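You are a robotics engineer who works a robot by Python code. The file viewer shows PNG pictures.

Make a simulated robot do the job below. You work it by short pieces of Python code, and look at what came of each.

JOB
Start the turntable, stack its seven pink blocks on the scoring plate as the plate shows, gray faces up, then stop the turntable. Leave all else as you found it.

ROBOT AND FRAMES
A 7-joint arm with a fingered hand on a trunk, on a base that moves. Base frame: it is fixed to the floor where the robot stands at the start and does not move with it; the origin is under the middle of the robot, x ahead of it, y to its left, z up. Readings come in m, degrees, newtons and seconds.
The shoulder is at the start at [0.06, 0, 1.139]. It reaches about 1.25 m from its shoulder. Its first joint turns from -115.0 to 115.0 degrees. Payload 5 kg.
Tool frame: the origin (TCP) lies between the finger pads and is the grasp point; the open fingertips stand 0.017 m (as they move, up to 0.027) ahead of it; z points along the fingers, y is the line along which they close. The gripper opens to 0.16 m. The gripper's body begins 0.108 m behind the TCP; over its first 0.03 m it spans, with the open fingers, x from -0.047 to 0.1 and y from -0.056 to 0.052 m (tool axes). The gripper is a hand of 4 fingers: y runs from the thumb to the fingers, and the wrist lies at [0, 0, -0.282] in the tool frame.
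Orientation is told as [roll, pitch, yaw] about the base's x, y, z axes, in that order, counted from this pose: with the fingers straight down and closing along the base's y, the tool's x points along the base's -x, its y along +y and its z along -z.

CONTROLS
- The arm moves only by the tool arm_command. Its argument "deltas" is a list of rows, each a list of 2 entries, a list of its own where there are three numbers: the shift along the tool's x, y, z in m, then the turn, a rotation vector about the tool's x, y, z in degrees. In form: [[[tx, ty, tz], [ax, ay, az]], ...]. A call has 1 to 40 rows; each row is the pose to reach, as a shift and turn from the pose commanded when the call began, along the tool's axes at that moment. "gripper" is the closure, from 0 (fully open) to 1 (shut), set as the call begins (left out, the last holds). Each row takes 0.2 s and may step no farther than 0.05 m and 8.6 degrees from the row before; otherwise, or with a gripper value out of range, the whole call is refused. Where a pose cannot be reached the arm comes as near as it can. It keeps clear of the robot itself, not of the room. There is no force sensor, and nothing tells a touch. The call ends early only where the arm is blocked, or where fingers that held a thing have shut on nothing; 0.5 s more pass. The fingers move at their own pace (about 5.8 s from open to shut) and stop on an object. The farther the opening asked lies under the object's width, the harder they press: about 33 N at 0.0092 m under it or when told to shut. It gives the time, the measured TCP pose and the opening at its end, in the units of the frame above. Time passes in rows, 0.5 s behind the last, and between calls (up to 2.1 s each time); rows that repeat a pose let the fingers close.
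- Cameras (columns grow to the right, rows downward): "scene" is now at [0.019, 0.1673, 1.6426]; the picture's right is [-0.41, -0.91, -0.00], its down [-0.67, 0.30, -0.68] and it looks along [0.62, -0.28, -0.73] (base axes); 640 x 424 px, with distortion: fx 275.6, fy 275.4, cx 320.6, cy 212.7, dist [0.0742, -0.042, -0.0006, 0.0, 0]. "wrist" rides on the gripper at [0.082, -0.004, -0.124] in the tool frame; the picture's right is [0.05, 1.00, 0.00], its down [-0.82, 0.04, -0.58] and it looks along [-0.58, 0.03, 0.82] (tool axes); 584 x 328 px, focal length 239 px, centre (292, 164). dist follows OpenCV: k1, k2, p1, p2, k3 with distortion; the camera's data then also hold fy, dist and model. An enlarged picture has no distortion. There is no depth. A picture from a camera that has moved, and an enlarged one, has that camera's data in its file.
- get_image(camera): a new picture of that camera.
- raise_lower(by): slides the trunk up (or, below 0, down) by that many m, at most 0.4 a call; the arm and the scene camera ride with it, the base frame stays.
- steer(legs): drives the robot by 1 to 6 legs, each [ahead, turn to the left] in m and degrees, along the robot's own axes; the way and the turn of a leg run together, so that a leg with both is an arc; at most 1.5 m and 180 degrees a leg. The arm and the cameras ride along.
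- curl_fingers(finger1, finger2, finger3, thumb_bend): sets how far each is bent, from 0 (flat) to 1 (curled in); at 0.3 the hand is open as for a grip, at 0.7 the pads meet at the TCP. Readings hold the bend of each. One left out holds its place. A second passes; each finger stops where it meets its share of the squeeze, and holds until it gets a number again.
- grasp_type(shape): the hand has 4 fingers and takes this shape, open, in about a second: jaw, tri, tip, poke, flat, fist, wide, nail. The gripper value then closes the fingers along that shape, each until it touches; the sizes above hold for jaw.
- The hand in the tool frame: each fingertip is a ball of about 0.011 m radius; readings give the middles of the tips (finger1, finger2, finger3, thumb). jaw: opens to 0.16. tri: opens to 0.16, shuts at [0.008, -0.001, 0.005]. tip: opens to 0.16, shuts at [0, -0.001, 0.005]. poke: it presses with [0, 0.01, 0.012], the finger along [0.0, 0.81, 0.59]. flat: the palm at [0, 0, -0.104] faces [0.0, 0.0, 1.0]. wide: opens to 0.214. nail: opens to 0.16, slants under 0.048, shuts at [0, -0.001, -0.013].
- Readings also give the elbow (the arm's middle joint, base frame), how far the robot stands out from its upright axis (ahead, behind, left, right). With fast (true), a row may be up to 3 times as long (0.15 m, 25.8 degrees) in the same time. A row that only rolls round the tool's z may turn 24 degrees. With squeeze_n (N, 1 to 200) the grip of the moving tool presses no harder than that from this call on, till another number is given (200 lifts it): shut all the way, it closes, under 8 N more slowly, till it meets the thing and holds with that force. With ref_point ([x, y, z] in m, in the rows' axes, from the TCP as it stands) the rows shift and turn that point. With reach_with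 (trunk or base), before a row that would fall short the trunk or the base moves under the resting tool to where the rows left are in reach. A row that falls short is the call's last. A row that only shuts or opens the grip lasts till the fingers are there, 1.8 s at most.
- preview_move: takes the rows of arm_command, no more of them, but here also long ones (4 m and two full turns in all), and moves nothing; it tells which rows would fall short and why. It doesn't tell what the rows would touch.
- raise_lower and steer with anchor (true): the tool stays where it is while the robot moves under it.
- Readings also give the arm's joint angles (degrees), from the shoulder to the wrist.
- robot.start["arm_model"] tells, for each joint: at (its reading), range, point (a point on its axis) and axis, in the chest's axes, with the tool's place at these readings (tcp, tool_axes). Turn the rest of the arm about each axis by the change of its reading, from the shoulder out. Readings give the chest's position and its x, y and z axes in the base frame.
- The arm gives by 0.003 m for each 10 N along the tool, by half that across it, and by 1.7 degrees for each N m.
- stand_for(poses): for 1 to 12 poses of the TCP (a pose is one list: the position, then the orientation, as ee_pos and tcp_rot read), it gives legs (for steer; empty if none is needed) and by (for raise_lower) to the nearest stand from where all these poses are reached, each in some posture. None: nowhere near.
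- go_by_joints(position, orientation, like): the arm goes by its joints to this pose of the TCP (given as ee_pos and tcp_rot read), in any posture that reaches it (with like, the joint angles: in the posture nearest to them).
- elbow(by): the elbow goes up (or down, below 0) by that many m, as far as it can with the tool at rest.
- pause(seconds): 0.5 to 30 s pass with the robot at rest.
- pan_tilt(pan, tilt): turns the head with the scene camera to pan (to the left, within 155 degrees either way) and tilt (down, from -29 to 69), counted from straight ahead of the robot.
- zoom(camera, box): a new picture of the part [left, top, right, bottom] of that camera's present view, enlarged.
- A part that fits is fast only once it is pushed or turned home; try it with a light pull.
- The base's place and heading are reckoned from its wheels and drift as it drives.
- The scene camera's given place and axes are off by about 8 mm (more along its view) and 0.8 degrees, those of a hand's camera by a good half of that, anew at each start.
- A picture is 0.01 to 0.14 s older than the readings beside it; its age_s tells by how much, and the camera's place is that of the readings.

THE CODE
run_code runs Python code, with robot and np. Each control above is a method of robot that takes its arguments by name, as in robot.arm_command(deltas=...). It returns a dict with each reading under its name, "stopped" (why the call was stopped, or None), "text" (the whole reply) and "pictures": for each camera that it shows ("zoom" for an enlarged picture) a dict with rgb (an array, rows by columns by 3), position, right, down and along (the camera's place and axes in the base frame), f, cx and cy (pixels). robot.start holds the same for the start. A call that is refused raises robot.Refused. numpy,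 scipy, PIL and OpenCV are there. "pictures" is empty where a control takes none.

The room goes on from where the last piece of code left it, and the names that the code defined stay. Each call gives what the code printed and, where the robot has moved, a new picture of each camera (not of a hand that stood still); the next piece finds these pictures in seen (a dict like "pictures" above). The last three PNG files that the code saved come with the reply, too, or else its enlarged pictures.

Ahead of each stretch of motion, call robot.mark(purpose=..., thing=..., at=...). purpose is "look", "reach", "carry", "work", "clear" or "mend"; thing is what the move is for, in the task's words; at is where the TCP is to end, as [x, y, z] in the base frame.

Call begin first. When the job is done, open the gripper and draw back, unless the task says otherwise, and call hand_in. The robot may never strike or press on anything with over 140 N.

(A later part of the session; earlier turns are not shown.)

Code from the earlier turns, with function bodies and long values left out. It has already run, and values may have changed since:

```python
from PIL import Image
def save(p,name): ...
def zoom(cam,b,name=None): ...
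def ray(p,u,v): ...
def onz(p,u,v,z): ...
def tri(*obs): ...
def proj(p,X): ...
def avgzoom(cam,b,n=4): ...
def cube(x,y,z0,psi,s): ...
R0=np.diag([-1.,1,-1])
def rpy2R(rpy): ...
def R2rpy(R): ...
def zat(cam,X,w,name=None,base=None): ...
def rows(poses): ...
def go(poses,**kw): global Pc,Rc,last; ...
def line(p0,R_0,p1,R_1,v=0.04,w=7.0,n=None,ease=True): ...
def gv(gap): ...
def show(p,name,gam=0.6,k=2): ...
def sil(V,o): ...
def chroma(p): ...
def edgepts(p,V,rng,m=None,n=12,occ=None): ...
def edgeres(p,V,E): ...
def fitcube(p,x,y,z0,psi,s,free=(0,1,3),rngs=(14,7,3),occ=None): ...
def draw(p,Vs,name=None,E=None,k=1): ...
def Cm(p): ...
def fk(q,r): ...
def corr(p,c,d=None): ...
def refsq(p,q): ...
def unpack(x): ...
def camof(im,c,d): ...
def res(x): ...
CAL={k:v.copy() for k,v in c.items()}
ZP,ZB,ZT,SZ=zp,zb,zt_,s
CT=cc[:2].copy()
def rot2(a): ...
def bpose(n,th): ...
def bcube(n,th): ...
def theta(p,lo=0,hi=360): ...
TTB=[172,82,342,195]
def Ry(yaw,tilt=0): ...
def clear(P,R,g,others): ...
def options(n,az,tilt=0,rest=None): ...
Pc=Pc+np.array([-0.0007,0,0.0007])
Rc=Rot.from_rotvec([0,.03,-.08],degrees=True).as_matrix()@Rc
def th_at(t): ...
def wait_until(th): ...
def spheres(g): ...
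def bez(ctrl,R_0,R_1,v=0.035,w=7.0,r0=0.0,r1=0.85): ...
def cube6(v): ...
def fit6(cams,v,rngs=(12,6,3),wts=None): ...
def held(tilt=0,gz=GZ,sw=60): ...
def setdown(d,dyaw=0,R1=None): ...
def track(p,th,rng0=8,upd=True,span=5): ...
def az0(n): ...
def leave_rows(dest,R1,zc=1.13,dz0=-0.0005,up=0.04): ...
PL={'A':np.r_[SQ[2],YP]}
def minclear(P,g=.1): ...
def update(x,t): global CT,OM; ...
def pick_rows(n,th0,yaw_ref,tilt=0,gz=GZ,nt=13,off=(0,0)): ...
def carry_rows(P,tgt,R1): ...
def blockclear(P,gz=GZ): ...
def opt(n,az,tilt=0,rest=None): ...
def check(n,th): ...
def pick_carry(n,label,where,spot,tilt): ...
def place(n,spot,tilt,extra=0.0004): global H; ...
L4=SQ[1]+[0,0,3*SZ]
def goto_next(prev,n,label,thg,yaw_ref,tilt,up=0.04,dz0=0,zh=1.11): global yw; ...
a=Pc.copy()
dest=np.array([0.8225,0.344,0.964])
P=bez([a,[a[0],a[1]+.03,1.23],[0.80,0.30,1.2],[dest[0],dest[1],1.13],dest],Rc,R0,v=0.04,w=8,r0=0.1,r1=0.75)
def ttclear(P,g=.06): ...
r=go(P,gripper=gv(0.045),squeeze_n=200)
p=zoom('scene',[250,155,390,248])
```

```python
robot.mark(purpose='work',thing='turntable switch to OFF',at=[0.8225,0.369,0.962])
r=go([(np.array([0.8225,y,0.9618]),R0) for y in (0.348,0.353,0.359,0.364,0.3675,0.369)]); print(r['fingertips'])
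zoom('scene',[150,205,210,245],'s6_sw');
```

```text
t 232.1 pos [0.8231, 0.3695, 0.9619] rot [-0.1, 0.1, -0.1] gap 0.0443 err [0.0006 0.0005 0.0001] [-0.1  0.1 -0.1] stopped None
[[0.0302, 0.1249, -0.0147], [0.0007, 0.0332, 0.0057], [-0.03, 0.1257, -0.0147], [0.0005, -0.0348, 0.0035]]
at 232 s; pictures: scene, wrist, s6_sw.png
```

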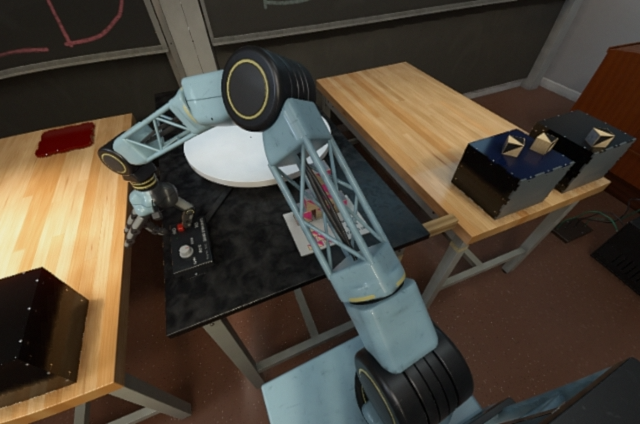

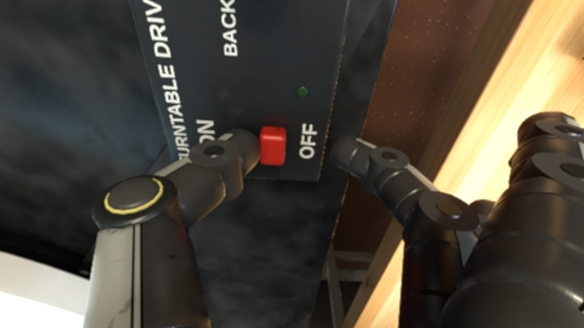

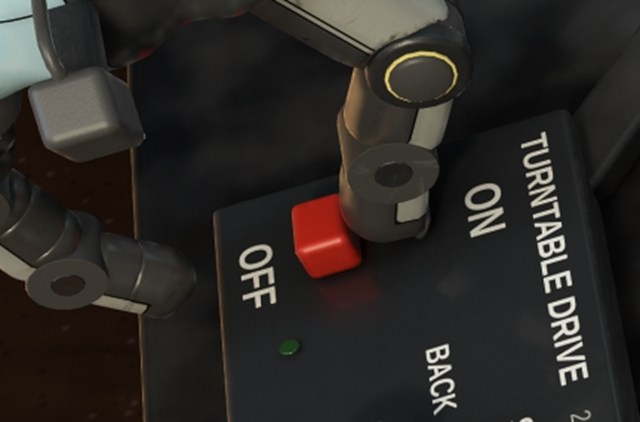

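```python
dest=np.array([0.66,0.24,1.22])
robot.mark(purpose='clear',thing='turntable switch',at=dest.tolist())
a=np.array([0.8225,0.367,0.970])
r=go([(a,R0)]+bez([a,[a[0],a[1],1.12],[0.78,0.33,1.2],dest],R0,R0,v=0.026),gripper=0)
p1=zoom('scene',TTB); robot.pause(seconds=2); p2=zoom('scene',TTB)
Image.fromarray(np.hstack([p1['rgb'],p2['rgb']])).save('v2.png')
zoom('scene',[250,155,390,262],'final'); zoom('scene',[135,210,245,285],'finalbox');
```

```text
t 236.7 pos [0.6606, 0.2402, 1.2178] rot [0.2, 0.0, 0.1] gap 0.1593 err [ 0.0006  0.0002 -0.0022] [0.2 0.  0.1] stopped None
at 239 s; pictures: scene, wrist, v2.png, final.png, finalbox.png
```

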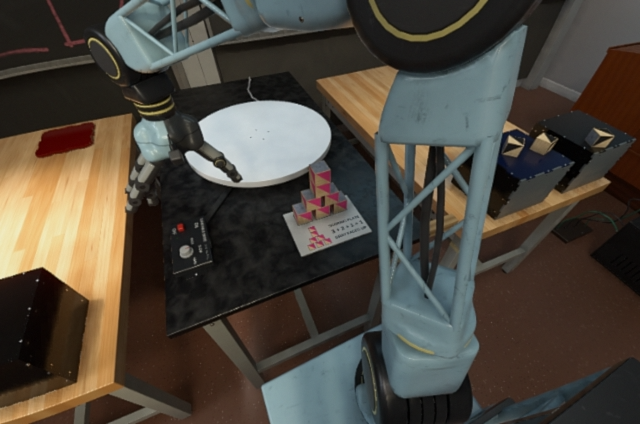

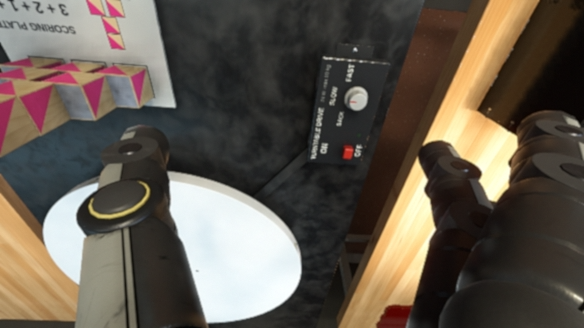

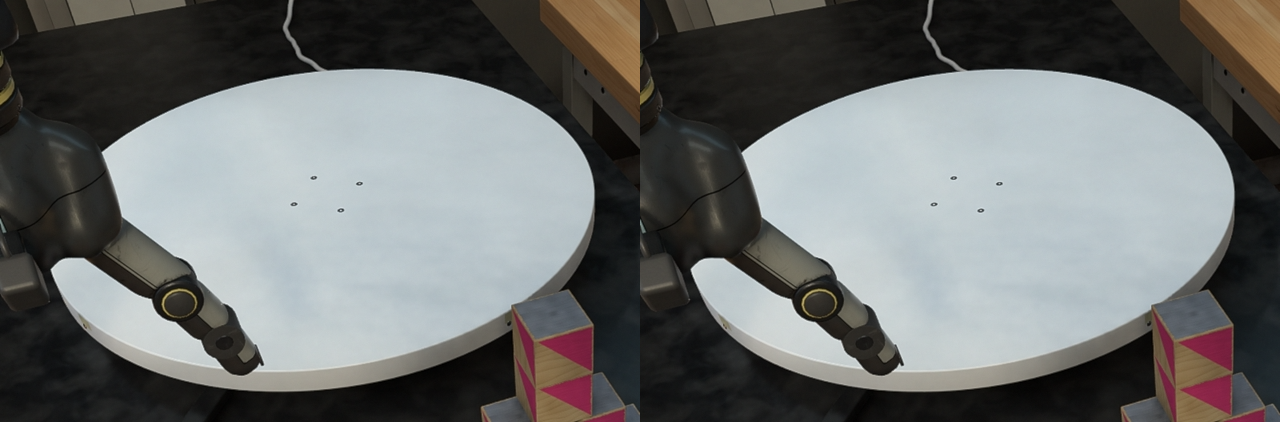

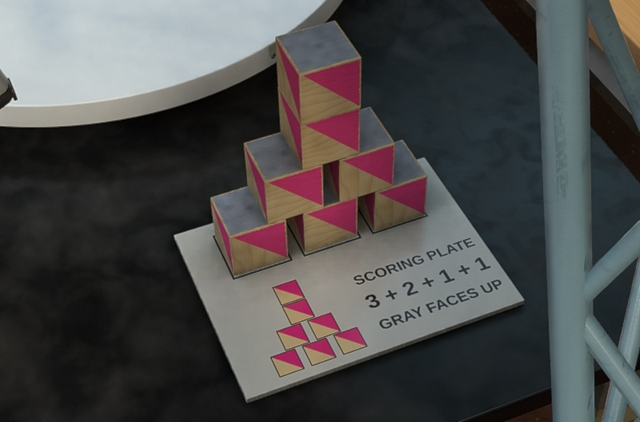

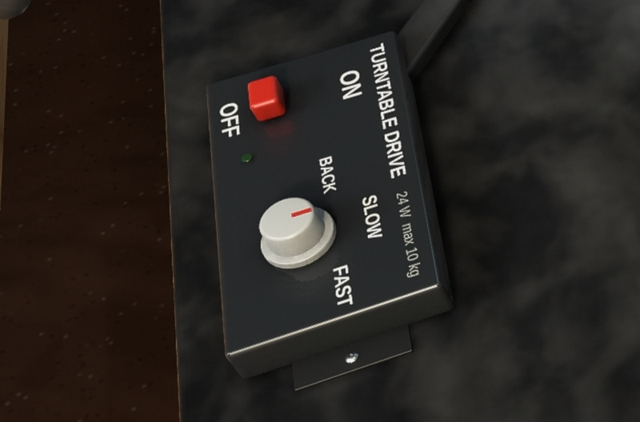

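Request:
hand_in()

```text
Handed in.
```

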